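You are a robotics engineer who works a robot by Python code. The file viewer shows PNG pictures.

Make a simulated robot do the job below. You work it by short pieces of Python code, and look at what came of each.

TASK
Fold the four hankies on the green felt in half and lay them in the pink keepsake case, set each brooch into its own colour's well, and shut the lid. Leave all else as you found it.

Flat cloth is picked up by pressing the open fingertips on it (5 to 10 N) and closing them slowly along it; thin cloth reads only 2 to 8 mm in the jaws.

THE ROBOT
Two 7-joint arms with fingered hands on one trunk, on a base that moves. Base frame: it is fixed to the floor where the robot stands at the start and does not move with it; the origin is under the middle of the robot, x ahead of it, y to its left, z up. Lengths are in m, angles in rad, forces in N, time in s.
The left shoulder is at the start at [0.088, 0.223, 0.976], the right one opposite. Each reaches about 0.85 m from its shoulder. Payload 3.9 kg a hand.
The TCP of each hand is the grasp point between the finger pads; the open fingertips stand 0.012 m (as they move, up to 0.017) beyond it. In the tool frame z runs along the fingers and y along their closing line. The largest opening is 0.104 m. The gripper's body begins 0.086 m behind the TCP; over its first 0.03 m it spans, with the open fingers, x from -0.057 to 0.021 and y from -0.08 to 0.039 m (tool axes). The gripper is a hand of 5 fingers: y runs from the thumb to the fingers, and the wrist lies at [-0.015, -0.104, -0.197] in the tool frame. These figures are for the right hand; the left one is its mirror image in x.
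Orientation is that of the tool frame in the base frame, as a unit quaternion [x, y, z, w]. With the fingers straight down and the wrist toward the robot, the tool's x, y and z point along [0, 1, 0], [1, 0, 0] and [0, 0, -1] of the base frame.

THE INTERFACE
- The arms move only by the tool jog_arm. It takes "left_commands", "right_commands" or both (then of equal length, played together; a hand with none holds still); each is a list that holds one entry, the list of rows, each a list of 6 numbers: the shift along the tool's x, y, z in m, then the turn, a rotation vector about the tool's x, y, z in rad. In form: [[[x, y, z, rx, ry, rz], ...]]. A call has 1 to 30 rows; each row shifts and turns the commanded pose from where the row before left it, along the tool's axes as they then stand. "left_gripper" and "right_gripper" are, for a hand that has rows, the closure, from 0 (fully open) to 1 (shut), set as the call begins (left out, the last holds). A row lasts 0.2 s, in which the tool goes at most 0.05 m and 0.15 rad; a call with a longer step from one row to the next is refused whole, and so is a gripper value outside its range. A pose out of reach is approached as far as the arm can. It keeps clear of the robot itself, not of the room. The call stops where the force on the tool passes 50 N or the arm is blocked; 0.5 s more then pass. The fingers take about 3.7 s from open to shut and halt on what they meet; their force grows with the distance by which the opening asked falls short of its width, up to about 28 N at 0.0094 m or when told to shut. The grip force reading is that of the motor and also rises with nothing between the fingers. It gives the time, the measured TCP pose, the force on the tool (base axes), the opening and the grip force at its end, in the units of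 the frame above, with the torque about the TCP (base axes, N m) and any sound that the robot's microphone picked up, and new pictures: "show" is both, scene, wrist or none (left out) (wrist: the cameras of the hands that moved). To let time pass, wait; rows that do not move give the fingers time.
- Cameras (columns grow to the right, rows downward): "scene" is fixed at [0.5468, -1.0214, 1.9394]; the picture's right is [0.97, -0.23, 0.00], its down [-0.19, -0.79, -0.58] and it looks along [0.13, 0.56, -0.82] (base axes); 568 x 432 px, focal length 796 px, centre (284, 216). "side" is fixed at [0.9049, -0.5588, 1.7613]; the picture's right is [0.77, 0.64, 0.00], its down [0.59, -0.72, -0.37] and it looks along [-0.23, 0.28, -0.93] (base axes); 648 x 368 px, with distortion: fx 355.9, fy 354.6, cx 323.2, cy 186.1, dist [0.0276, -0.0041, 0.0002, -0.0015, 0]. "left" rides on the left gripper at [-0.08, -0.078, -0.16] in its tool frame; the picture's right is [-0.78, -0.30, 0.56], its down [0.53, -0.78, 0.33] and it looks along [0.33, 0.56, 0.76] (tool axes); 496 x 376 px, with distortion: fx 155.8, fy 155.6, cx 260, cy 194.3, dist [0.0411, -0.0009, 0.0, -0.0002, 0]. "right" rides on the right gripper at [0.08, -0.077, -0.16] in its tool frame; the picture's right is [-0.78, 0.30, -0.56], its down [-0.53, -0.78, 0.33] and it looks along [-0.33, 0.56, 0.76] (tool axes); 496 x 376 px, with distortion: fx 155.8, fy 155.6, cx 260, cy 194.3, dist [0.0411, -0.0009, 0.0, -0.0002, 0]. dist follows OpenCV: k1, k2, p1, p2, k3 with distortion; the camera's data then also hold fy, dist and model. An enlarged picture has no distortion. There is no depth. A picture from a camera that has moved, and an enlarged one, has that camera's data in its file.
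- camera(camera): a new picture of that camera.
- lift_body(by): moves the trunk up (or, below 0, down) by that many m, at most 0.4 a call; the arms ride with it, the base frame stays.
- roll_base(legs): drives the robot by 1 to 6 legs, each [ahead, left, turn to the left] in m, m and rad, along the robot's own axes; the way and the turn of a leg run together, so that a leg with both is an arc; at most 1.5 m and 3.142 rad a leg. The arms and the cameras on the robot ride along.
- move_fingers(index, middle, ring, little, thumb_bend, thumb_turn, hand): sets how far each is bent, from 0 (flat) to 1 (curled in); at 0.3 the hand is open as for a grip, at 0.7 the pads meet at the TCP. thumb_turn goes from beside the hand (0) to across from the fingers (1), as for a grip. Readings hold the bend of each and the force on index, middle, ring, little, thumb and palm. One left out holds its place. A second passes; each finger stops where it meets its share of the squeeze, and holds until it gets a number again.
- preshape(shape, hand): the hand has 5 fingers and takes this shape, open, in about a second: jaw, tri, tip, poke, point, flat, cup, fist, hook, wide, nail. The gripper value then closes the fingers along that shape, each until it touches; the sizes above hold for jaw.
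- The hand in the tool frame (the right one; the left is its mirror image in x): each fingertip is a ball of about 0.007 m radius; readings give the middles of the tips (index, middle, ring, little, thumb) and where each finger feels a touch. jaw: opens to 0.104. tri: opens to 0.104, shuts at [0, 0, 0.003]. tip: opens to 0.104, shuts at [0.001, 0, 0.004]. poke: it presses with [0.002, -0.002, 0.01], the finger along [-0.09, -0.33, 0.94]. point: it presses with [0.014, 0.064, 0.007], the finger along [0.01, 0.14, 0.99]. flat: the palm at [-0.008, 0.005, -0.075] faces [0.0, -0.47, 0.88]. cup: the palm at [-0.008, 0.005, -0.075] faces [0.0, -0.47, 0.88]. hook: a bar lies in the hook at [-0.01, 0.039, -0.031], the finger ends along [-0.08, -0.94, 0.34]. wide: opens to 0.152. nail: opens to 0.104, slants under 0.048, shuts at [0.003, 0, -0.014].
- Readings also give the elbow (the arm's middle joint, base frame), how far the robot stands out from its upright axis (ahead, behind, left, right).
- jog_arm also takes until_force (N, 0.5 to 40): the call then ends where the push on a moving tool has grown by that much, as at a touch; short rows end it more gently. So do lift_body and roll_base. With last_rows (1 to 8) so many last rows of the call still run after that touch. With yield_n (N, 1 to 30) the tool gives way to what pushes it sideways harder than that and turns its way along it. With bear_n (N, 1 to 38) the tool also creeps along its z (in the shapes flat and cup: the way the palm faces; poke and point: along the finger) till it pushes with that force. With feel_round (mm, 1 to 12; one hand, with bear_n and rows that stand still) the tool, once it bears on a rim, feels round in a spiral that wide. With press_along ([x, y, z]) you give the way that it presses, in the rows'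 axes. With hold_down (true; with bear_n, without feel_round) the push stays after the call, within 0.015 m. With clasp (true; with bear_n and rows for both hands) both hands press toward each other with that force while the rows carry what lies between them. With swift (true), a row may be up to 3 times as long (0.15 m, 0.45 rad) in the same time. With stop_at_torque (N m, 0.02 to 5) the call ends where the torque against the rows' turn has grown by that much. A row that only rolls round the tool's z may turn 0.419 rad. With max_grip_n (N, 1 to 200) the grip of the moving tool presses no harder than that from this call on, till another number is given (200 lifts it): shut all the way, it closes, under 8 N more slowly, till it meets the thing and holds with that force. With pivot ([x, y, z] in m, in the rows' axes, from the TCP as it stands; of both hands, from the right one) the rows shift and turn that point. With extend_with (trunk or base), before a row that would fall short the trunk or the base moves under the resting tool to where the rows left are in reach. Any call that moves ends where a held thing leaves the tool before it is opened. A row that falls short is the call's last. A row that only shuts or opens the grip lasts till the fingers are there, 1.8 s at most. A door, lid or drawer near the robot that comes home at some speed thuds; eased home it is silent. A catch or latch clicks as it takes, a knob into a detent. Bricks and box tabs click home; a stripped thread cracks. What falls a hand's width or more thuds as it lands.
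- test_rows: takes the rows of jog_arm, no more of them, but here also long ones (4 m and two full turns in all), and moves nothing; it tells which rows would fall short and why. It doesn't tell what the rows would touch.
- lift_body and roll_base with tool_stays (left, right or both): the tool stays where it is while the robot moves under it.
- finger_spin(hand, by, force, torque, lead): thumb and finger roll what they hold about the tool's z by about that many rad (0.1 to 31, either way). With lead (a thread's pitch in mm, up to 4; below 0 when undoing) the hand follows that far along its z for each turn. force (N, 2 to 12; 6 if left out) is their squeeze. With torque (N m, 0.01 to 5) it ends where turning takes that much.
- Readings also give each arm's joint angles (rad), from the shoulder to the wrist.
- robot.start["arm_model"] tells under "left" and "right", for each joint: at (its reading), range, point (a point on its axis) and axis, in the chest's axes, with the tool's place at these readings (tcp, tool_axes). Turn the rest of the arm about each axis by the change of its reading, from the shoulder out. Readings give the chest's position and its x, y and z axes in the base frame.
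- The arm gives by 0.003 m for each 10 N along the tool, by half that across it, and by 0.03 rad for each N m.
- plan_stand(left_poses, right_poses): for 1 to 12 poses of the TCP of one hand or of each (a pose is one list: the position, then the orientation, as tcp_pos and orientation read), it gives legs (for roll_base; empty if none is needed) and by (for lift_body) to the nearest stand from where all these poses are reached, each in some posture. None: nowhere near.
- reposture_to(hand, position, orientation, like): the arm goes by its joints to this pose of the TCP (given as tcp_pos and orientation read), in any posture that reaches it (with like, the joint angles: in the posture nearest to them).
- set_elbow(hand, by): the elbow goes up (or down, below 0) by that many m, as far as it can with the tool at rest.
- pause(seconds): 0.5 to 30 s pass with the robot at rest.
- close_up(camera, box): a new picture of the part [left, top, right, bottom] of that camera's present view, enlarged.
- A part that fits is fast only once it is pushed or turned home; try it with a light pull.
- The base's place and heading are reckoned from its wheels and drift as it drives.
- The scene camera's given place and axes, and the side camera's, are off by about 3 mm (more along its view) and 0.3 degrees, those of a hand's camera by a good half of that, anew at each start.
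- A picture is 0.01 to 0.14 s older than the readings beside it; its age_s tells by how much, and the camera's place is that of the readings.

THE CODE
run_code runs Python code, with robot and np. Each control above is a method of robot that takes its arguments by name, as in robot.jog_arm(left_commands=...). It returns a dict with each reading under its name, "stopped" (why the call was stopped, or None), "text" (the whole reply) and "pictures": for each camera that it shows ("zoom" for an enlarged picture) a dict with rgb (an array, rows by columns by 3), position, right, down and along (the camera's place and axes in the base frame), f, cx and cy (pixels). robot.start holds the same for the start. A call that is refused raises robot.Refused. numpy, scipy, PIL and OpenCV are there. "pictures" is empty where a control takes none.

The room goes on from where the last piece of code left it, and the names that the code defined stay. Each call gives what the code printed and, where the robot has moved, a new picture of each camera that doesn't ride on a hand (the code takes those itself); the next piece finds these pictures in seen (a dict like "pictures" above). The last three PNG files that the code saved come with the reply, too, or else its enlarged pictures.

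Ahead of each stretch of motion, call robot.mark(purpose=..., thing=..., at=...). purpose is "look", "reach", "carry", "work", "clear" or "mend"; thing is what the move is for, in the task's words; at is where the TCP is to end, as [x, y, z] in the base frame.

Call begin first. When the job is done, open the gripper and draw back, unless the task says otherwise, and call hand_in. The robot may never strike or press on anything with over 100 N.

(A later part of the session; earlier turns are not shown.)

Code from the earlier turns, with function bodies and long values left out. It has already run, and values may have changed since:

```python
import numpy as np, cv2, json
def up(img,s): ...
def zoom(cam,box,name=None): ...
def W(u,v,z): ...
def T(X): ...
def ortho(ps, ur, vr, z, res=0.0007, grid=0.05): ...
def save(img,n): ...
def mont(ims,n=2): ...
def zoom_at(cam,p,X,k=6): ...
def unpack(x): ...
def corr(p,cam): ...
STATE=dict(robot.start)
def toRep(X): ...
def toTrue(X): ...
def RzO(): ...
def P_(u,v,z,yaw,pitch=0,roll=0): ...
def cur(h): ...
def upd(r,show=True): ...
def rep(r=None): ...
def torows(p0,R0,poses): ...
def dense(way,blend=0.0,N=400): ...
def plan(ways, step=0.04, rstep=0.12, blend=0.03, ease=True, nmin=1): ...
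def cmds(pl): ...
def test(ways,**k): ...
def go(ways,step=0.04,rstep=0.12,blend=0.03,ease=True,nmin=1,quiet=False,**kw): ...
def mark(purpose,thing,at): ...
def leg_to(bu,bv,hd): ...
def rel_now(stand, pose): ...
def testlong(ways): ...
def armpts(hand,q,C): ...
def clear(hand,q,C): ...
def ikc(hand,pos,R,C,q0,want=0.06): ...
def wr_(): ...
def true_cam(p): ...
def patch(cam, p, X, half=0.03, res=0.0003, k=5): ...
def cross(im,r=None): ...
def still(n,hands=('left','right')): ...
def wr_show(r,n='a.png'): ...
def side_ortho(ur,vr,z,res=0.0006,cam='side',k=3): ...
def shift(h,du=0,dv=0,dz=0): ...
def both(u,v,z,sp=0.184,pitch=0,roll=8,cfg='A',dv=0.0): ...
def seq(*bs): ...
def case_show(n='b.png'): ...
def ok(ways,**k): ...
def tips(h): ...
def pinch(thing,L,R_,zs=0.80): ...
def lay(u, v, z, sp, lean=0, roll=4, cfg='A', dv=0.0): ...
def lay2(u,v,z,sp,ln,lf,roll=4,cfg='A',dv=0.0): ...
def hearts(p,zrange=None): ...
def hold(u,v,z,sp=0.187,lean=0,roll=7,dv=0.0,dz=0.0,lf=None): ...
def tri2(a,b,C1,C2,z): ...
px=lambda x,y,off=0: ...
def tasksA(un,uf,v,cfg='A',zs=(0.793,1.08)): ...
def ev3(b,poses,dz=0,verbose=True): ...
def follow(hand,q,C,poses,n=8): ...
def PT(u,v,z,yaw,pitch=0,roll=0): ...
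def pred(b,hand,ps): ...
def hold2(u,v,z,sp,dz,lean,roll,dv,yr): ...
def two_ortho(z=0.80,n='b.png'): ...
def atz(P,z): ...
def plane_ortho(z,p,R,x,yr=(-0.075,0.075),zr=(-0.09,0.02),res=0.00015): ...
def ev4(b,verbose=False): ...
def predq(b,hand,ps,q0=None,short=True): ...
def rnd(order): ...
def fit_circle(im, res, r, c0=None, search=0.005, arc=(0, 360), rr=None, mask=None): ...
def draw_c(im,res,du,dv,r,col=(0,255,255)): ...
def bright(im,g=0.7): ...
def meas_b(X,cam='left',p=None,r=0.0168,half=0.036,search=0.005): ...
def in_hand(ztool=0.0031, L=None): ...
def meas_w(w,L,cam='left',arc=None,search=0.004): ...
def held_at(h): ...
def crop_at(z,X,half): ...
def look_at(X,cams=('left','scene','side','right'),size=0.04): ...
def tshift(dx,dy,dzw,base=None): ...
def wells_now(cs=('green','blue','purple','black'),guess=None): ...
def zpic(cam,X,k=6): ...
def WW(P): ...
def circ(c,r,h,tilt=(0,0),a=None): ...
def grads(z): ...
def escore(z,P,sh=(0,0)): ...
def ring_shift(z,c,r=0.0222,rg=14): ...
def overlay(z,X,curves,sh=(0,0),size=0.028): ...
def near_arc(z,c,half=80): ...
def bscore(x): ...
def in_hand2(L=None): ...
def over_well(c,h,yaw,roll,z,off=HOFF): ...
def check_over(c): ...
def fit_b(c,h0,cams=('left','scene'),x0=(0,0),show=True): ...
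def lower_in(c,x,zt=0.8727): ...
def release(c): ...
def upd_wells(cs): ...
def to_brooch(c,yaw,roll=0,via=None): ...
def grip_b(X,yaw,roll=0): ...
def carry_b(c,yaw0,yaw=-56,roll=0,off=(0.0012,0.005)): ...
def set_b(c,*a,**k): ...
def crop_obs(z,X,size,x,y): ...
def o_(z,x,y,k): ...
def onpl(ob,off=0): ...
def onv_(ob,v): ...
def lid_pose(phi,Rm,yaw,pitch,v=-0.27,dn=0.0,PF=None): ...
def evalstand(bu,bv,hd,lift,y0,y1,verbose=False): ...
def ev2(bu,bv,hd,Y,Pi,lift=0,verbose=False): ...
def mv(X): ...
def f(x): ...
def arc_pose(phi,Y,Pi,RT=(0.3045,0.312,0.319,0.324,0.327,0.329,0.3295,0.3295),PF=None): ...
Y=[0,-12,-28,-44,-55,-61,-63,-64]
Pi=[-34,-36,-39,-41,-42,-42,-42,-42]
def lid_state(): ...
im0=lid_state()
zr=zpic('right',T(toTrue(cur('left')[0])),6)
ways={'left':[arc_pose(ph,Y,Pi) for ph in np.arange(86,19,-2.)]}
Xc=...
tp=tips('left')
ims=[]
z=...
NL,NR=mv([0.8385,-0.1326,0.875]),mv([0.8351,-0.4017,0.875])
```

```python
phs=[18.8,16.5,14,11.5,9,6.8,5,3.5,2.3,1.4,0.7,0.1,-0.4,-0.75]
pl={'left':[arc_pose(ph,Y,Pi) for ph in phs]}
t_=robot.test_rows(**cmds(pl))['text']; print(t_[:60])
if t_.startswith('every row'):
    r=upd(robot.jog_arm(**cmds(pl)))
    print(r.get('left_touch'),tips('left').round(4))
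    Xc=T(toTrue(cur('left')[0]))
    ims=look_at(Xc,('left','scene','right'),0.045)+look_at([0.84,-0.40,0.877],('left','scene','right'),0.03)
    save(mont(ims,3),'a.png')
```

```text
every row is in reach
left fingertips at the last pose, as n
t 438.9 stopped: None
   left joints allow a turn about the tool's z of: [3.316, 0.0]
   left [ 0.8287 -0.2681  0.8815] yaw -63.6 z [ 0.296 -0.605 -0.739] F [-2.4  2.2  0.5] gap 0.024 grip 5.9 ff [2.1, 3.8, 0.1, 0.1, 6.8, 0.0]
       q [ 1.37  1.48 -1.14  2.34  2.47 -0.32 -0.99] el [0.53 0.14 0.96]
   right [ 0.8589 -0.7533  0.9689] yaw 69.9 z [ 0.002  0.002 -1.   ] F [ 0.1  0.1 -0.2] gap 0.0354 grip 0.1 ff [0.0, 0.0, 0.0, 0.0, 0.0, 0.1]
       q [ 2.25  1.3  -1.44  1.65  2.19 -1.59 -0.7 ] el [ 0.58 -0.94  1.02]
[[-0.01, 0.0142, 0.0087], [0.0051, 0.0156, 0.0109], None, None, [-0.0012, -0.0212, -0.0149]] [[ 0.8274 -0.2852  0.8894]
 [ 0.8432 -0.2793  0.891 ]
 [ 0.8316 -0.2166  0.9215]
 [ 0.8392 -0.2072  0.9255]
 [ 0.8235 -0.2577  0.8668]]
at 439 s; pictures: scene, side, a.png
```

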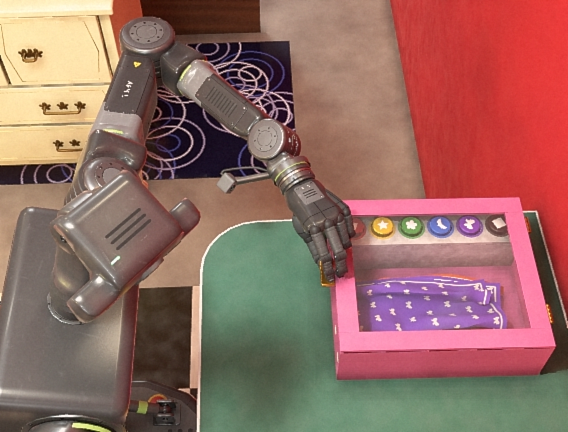

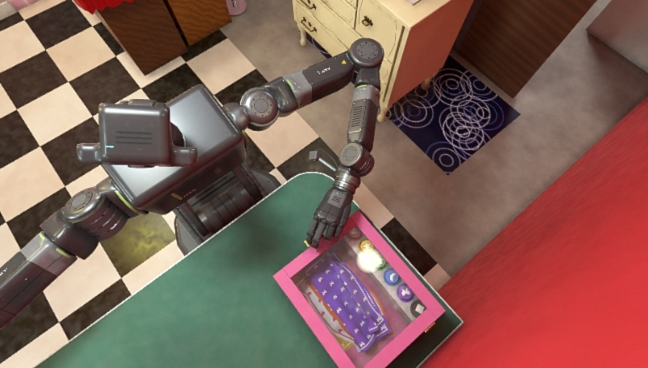

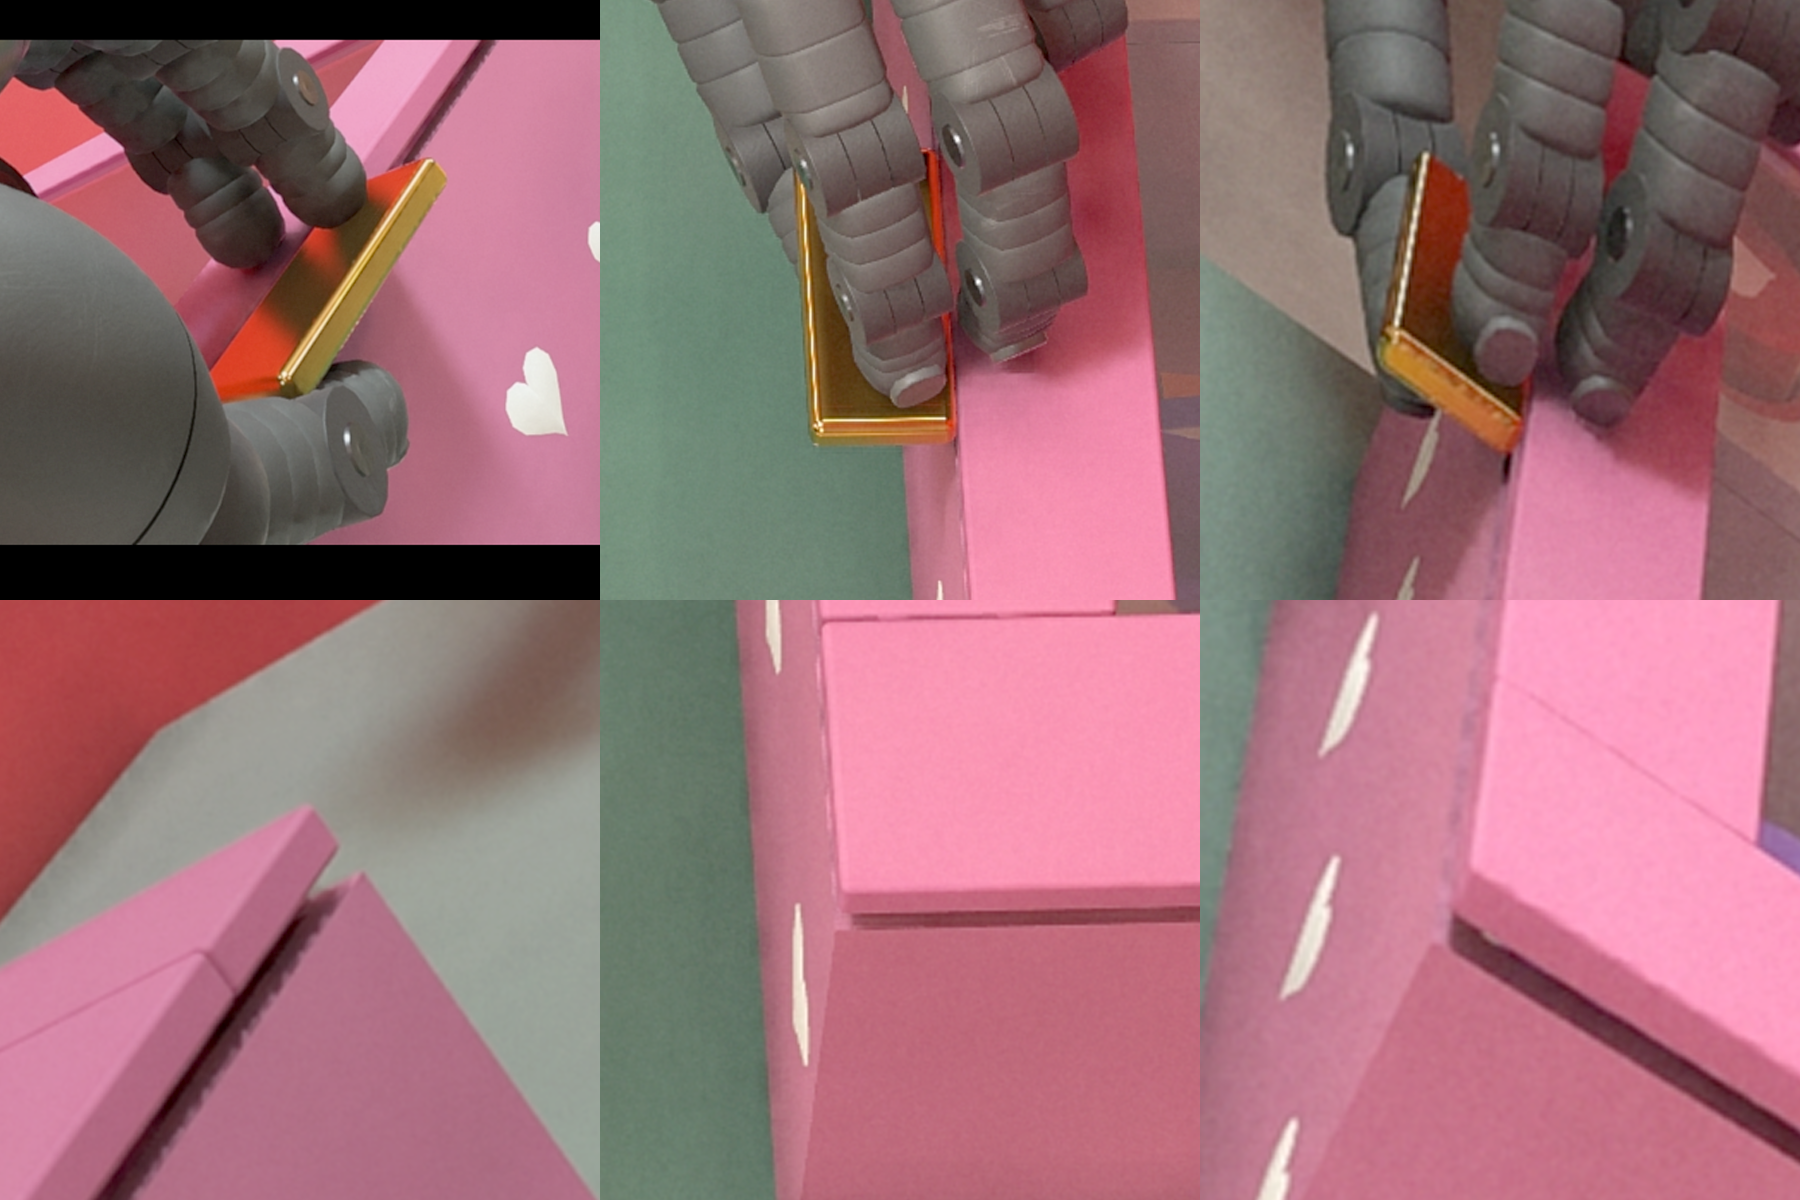

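```python
r=go({'left':[shift('left',-0.001,0.0,-0.003)]},left_gripper=0.66,nmin=3)
print(r.get('left_touch'),tips('left').round(4))
Xc=T(toTrue(cur('left')[0]))
ims=look_at(Xc,('left',),0.045)+look_at([0.84,-0.40,0.877],('left','scene','right'),0.025)+look_at([1.14,-0.405,0.877],('scene','right'),0.025)
save(mont(ims,3),'a.png')
```

```text
t 440.7 stopped: None
   left joints allow a turn about the tool's z of: [3.316, 0.0]
   left [ 0.8275 -0.268   0.8782] yaw -63.5 z [ 0.295 -0.6   -0.744] F [ 0.1 -0.2  0.2] gap 0.0365 grip 0.2 ff [0.0, 0.0, 0.0, 0.0, 0.0, 0.0]
       q [ 1.36  1.48 -1.15  2.34  2.47 -0.32 -0.99] el [0.53 0.14 0.96]
   right [ 0.8591 -0.7539  0.9687] yaw 69.9 z [ 0.002  0.002 -1.   ] F [ 0.2  0.  -0.3] gap 0.0354 grip 0.0 ff [0.0, 0.0, 0.0, 0.1, 0.0, 0.1]
       q [ 2.25  1.3  -1.44  1.65  2.19 -1.59 -0.7 ] el [ 0.58 -0.94  1.02]
None [[ 0.83   -0.2907  0.8917]
 [ 0.8447 -0.282   0.8913]
 [ 0.8312 -0.219   0.9145]
 [ 0.8404 -0.2094  0.9186]
 [ 0.8204 -0.2526  0.8592]]
at 441 s; pictures: scene, side, a.png
```

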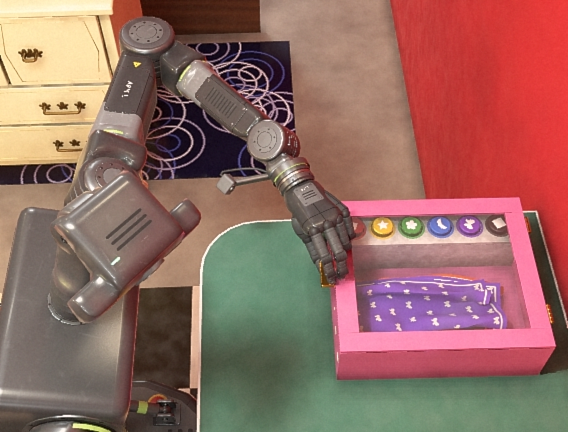

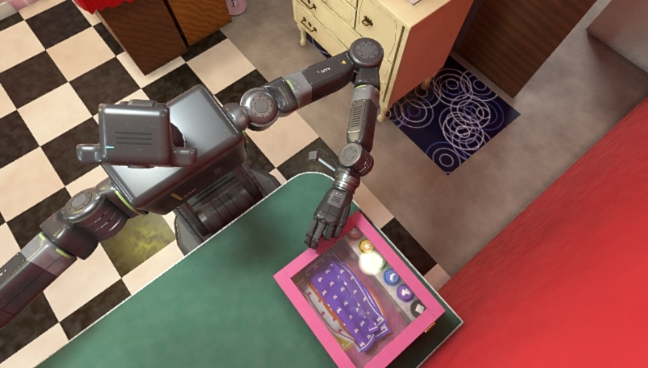

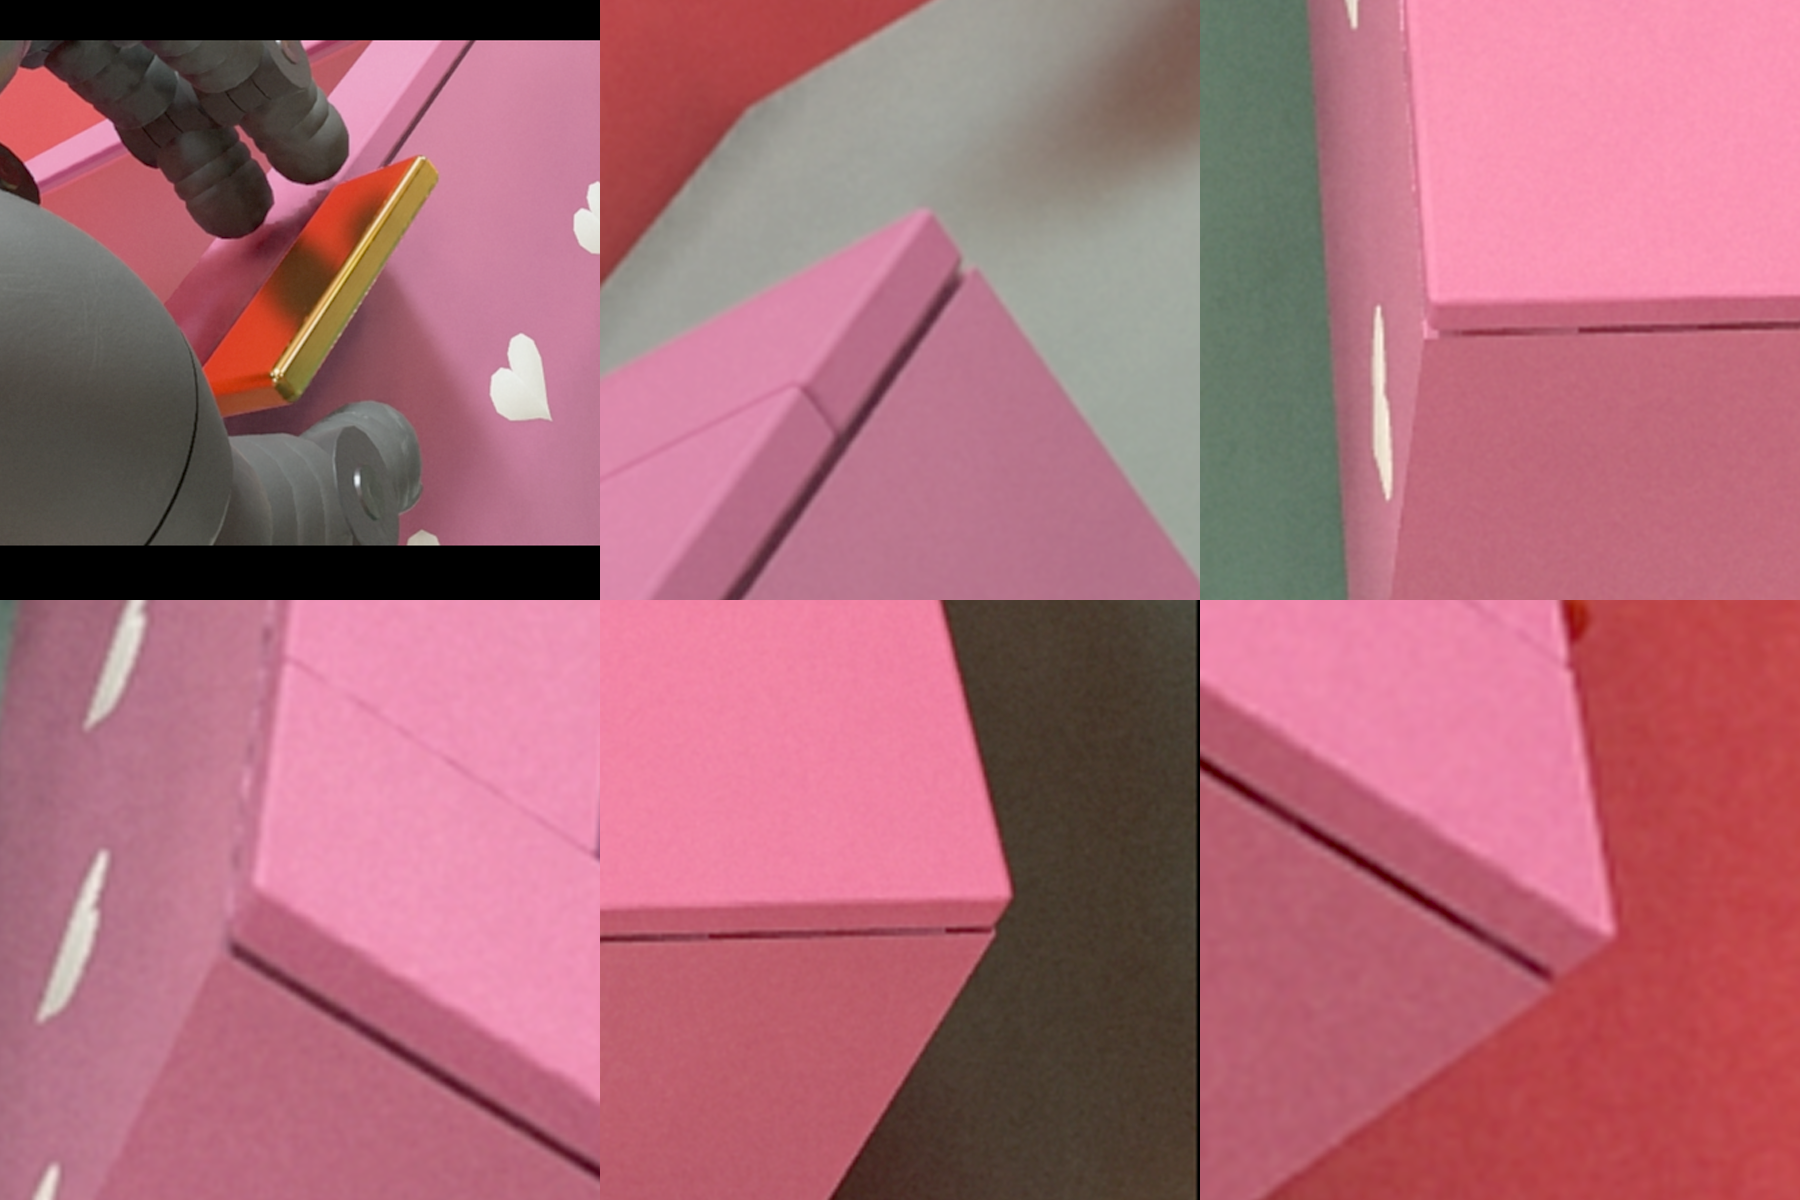

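```python
rp=cur('right')
ways={'left':[shift('left',-0.014,0.022,0.002),shift('left',-0.03,0.055,0.008),P_(0.785,-0.12,1.03,-60,-25)],'right':[rp,rp,rp]}
if ok(ways,step=0.025,blend=0.008):
    mark('clear','lid',ways['left'][-1][0])
    r=go(ways,step=0.025,blend=0.008,left_gripper=0.0,right_gripper=0.0)
    ps=robot.camera(camera='side')['pictures']['side']; pc=robot.camera(camera='scene')['pictures']['scene']
    z1=zoom('scene',[300,175,568,390]); z2=zoom('side',[230,195,500,368])
    up(z1['rgb'],2).save('a.png'); up(z2['rgb'],2).save('b.png')
    ims=look_at([0.84,-0.40,0.877],('scene','right'),0.025)+look_at([1.14,-0.405,0.877],('scene',),0.025)
    save(np.hstack(ims),'c.png')
```

```text
t 444.1 stopped: None
   left joints allow a turn about the tool's z of: [1.396, -2.443] | right joints allow a turn about the tool's z of: [3.491, -1.396]
   left [ 0.7855 -0.1195  1.0296] yaw -60.2 z [ 0.213 -0.369 -0.905] F [ 0.5 -0.4  0. ] gap 0.0987 grip 0.1 ff [0.1, 0.0, 0.0, 0.0, 0.0, 0.0]
       q [ 1.7   1.64 -0.75  2.02  2.44 -1.19 -0.5 ] el [0.48 0.14 0.99]
   right [ 0.8584 -0.7544  0.9686] yaw 69.9 z [ 0.002  0.002 -1.   ] F [ 0.2 -0.1 -0.2] gap 0.0957 grip 0.0 ff [0.0, 0.0, 0.0, 0.0, 0.0, 0.0]
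       q [ 2.25  1.3  -1.44  1.65  2.19 -1.59 -0.7 ] el [ 0.58 -0.94  1.02]
at 445 s; pictures: scene, side, a.png, b.png, c.png
```

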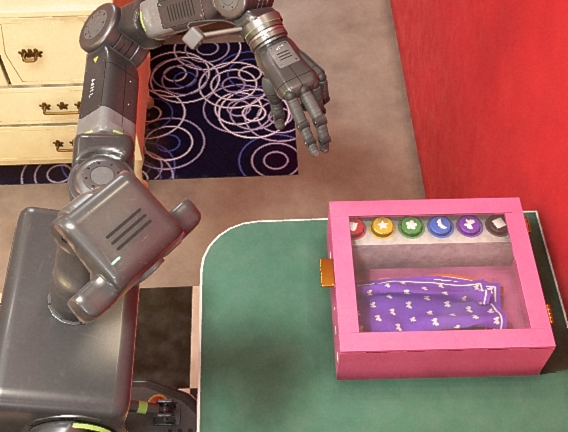

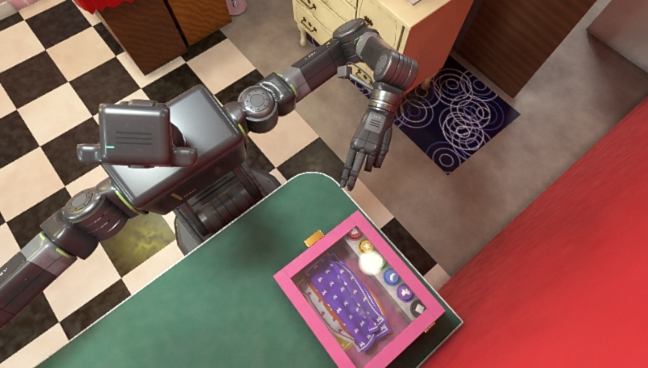

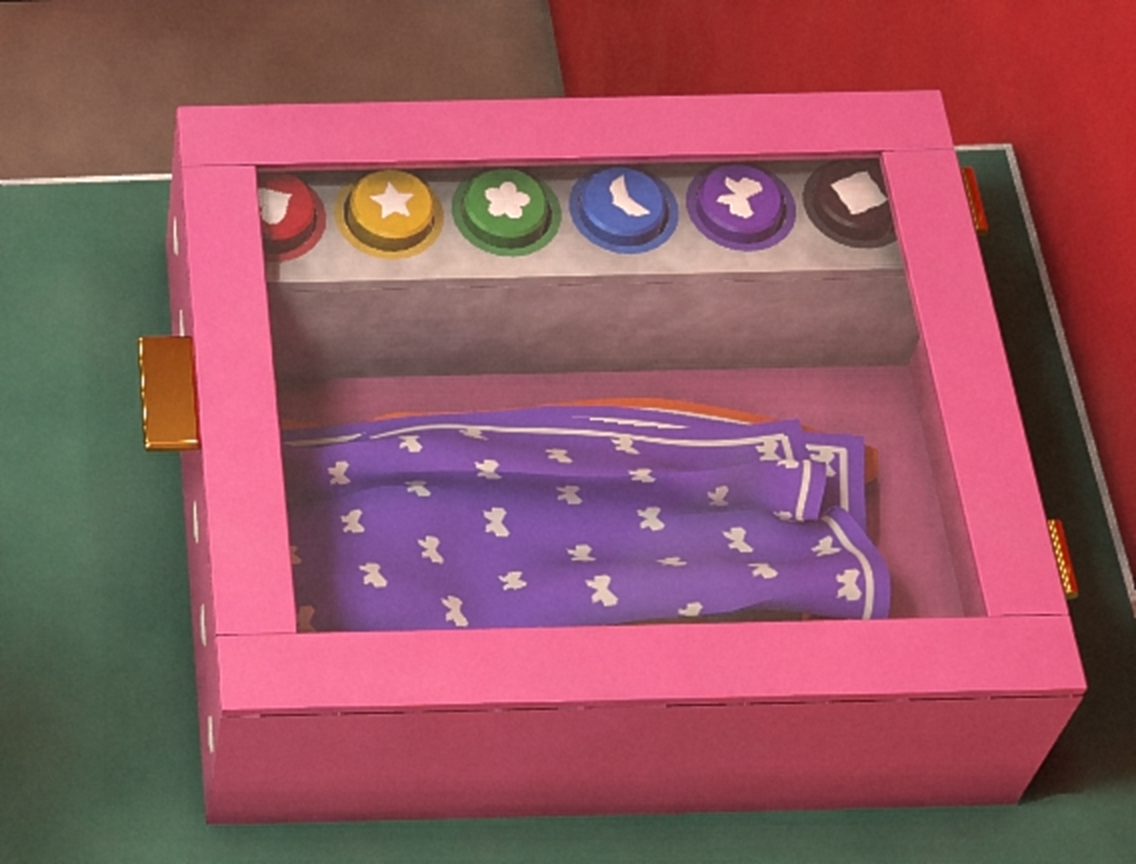

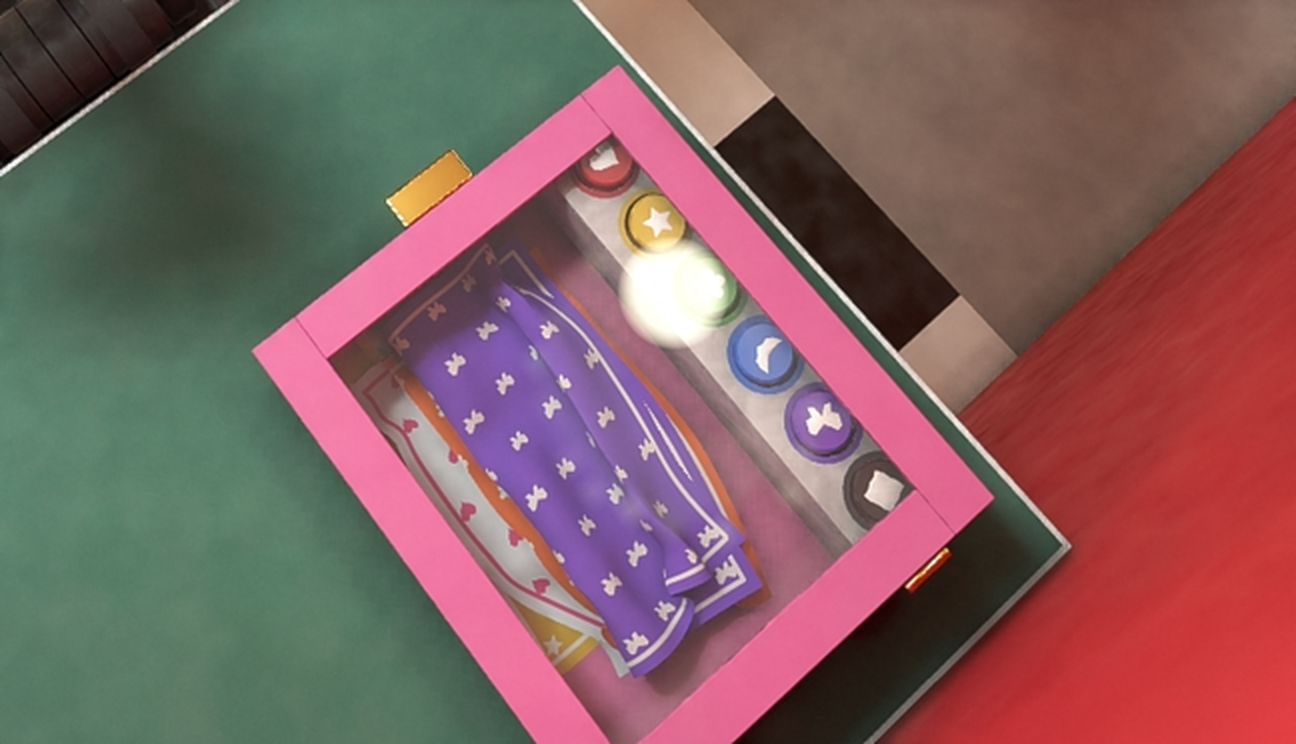

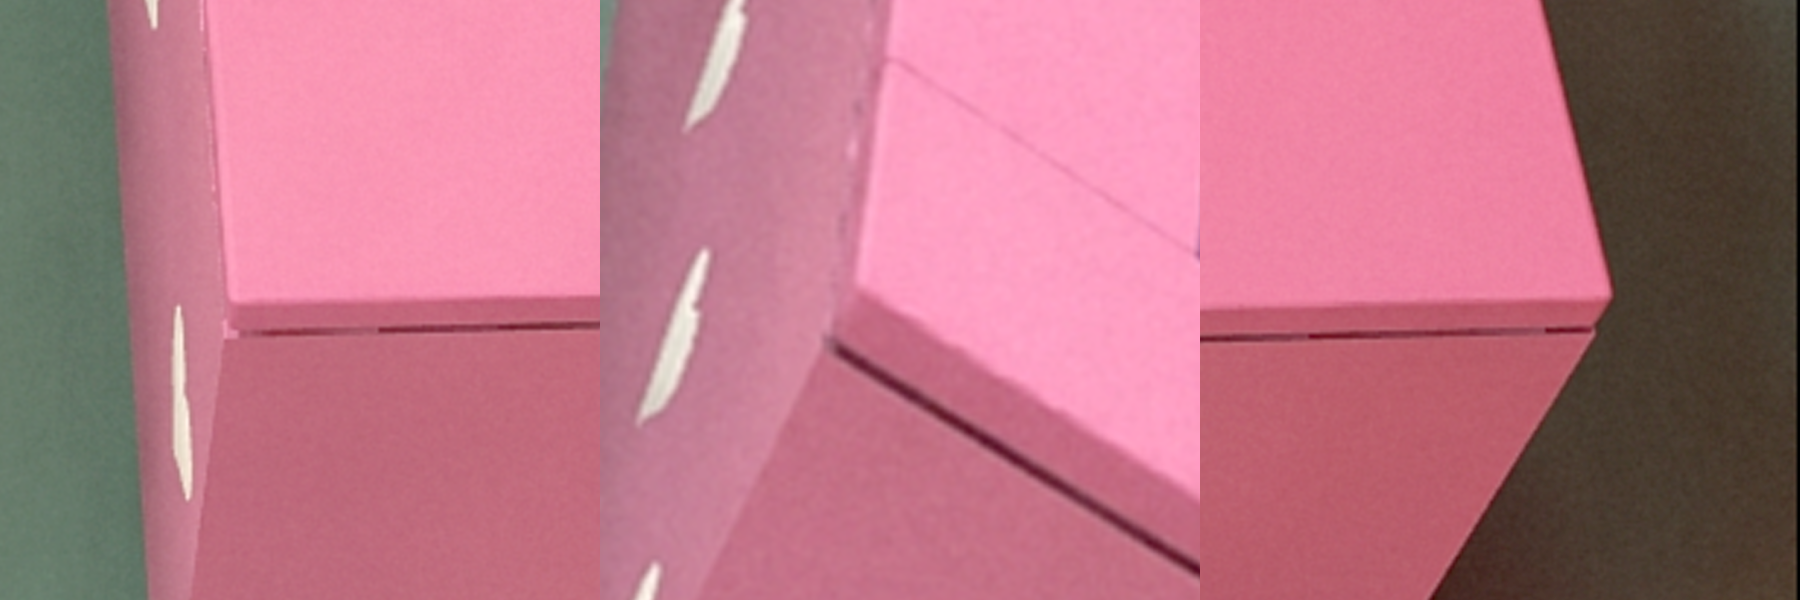

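```python
S0=robot.start['pictures']
save(np.vstack([np.hstack([S0['scene']['rgb'],pc['rgb']]),cv2.resize(np.hstack([S0['side']['rgb'],ps['rgb']]),(1136,323))]),'a.png')
o0=ortho([corr(S0['scene'],'scene')],(0.80,1.18),(-0.44,-0.10),0.877,0.0005,0.02); o1=ortho([corr(pc,'scene')],(0.80,1.18),(-0.44,-0.10),0.883,0.0005,0.02)
save(np.hstack([o0,o1]),'b.png')
```

```text
at 445 s; pictures: a.png, b.png
```

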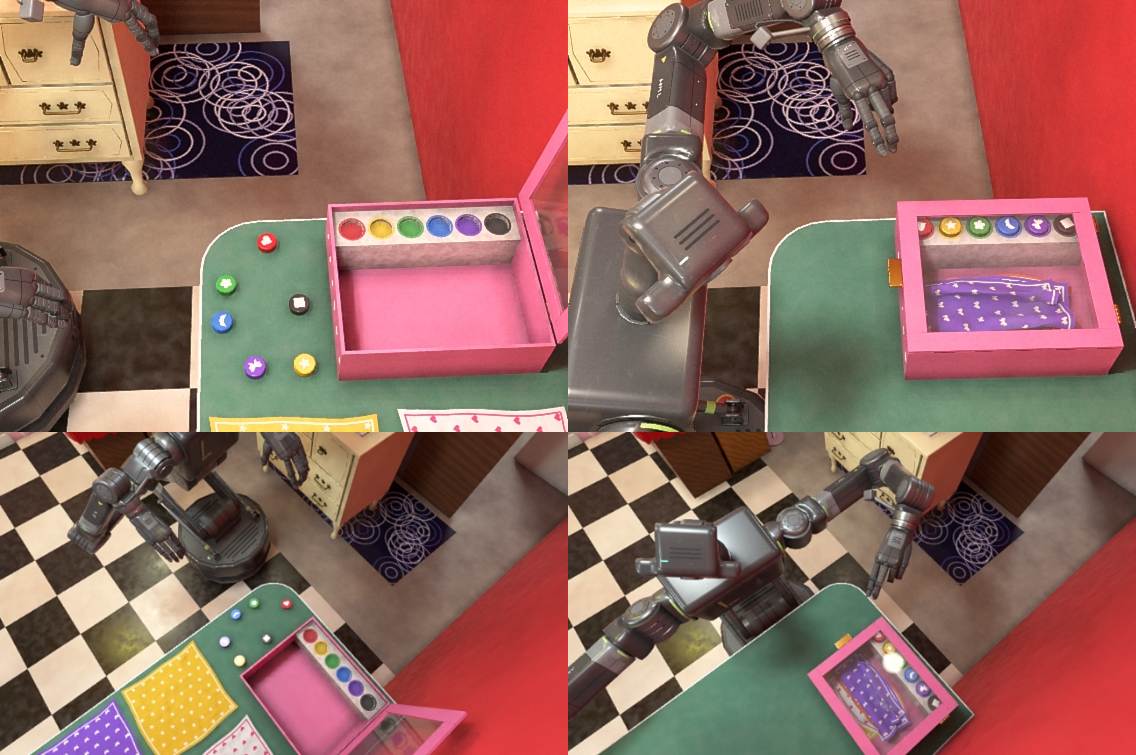

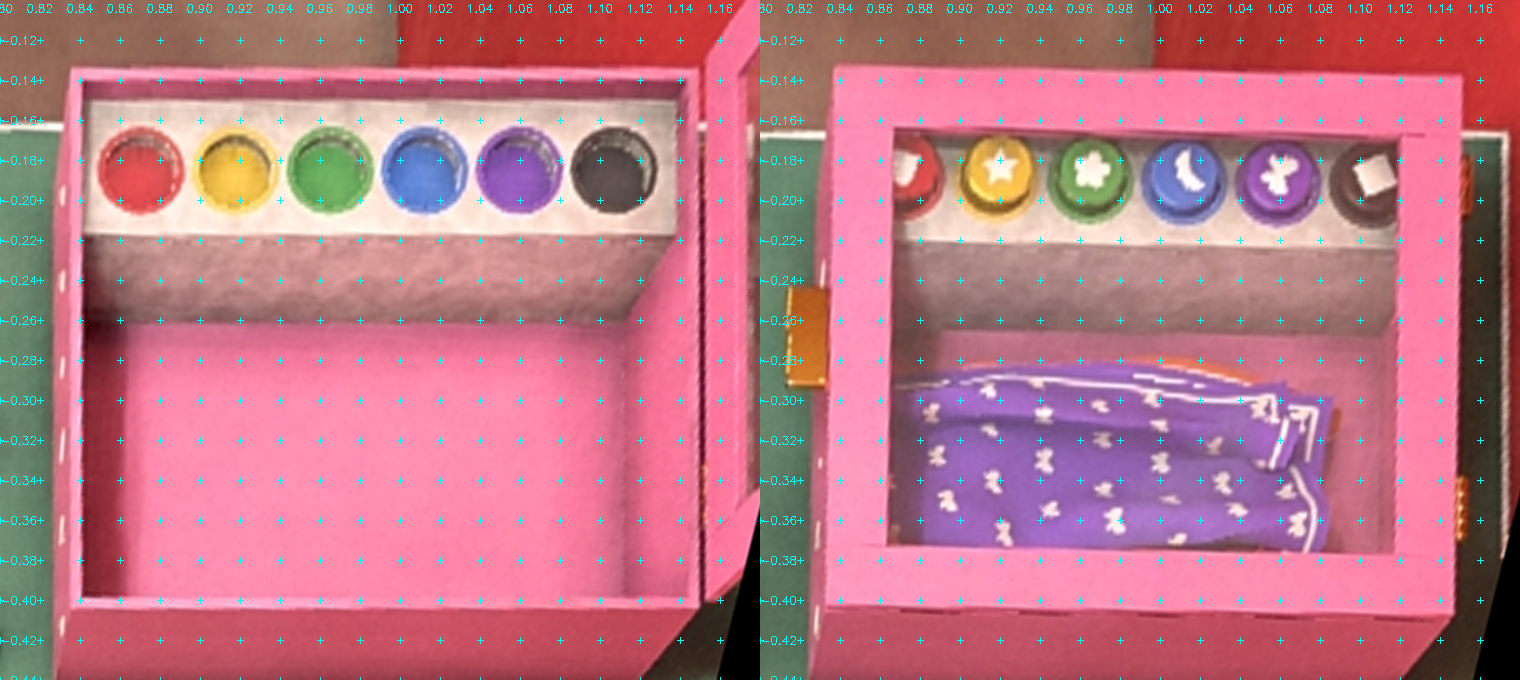

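Request:
hand_in()

```text
Handed in.
```

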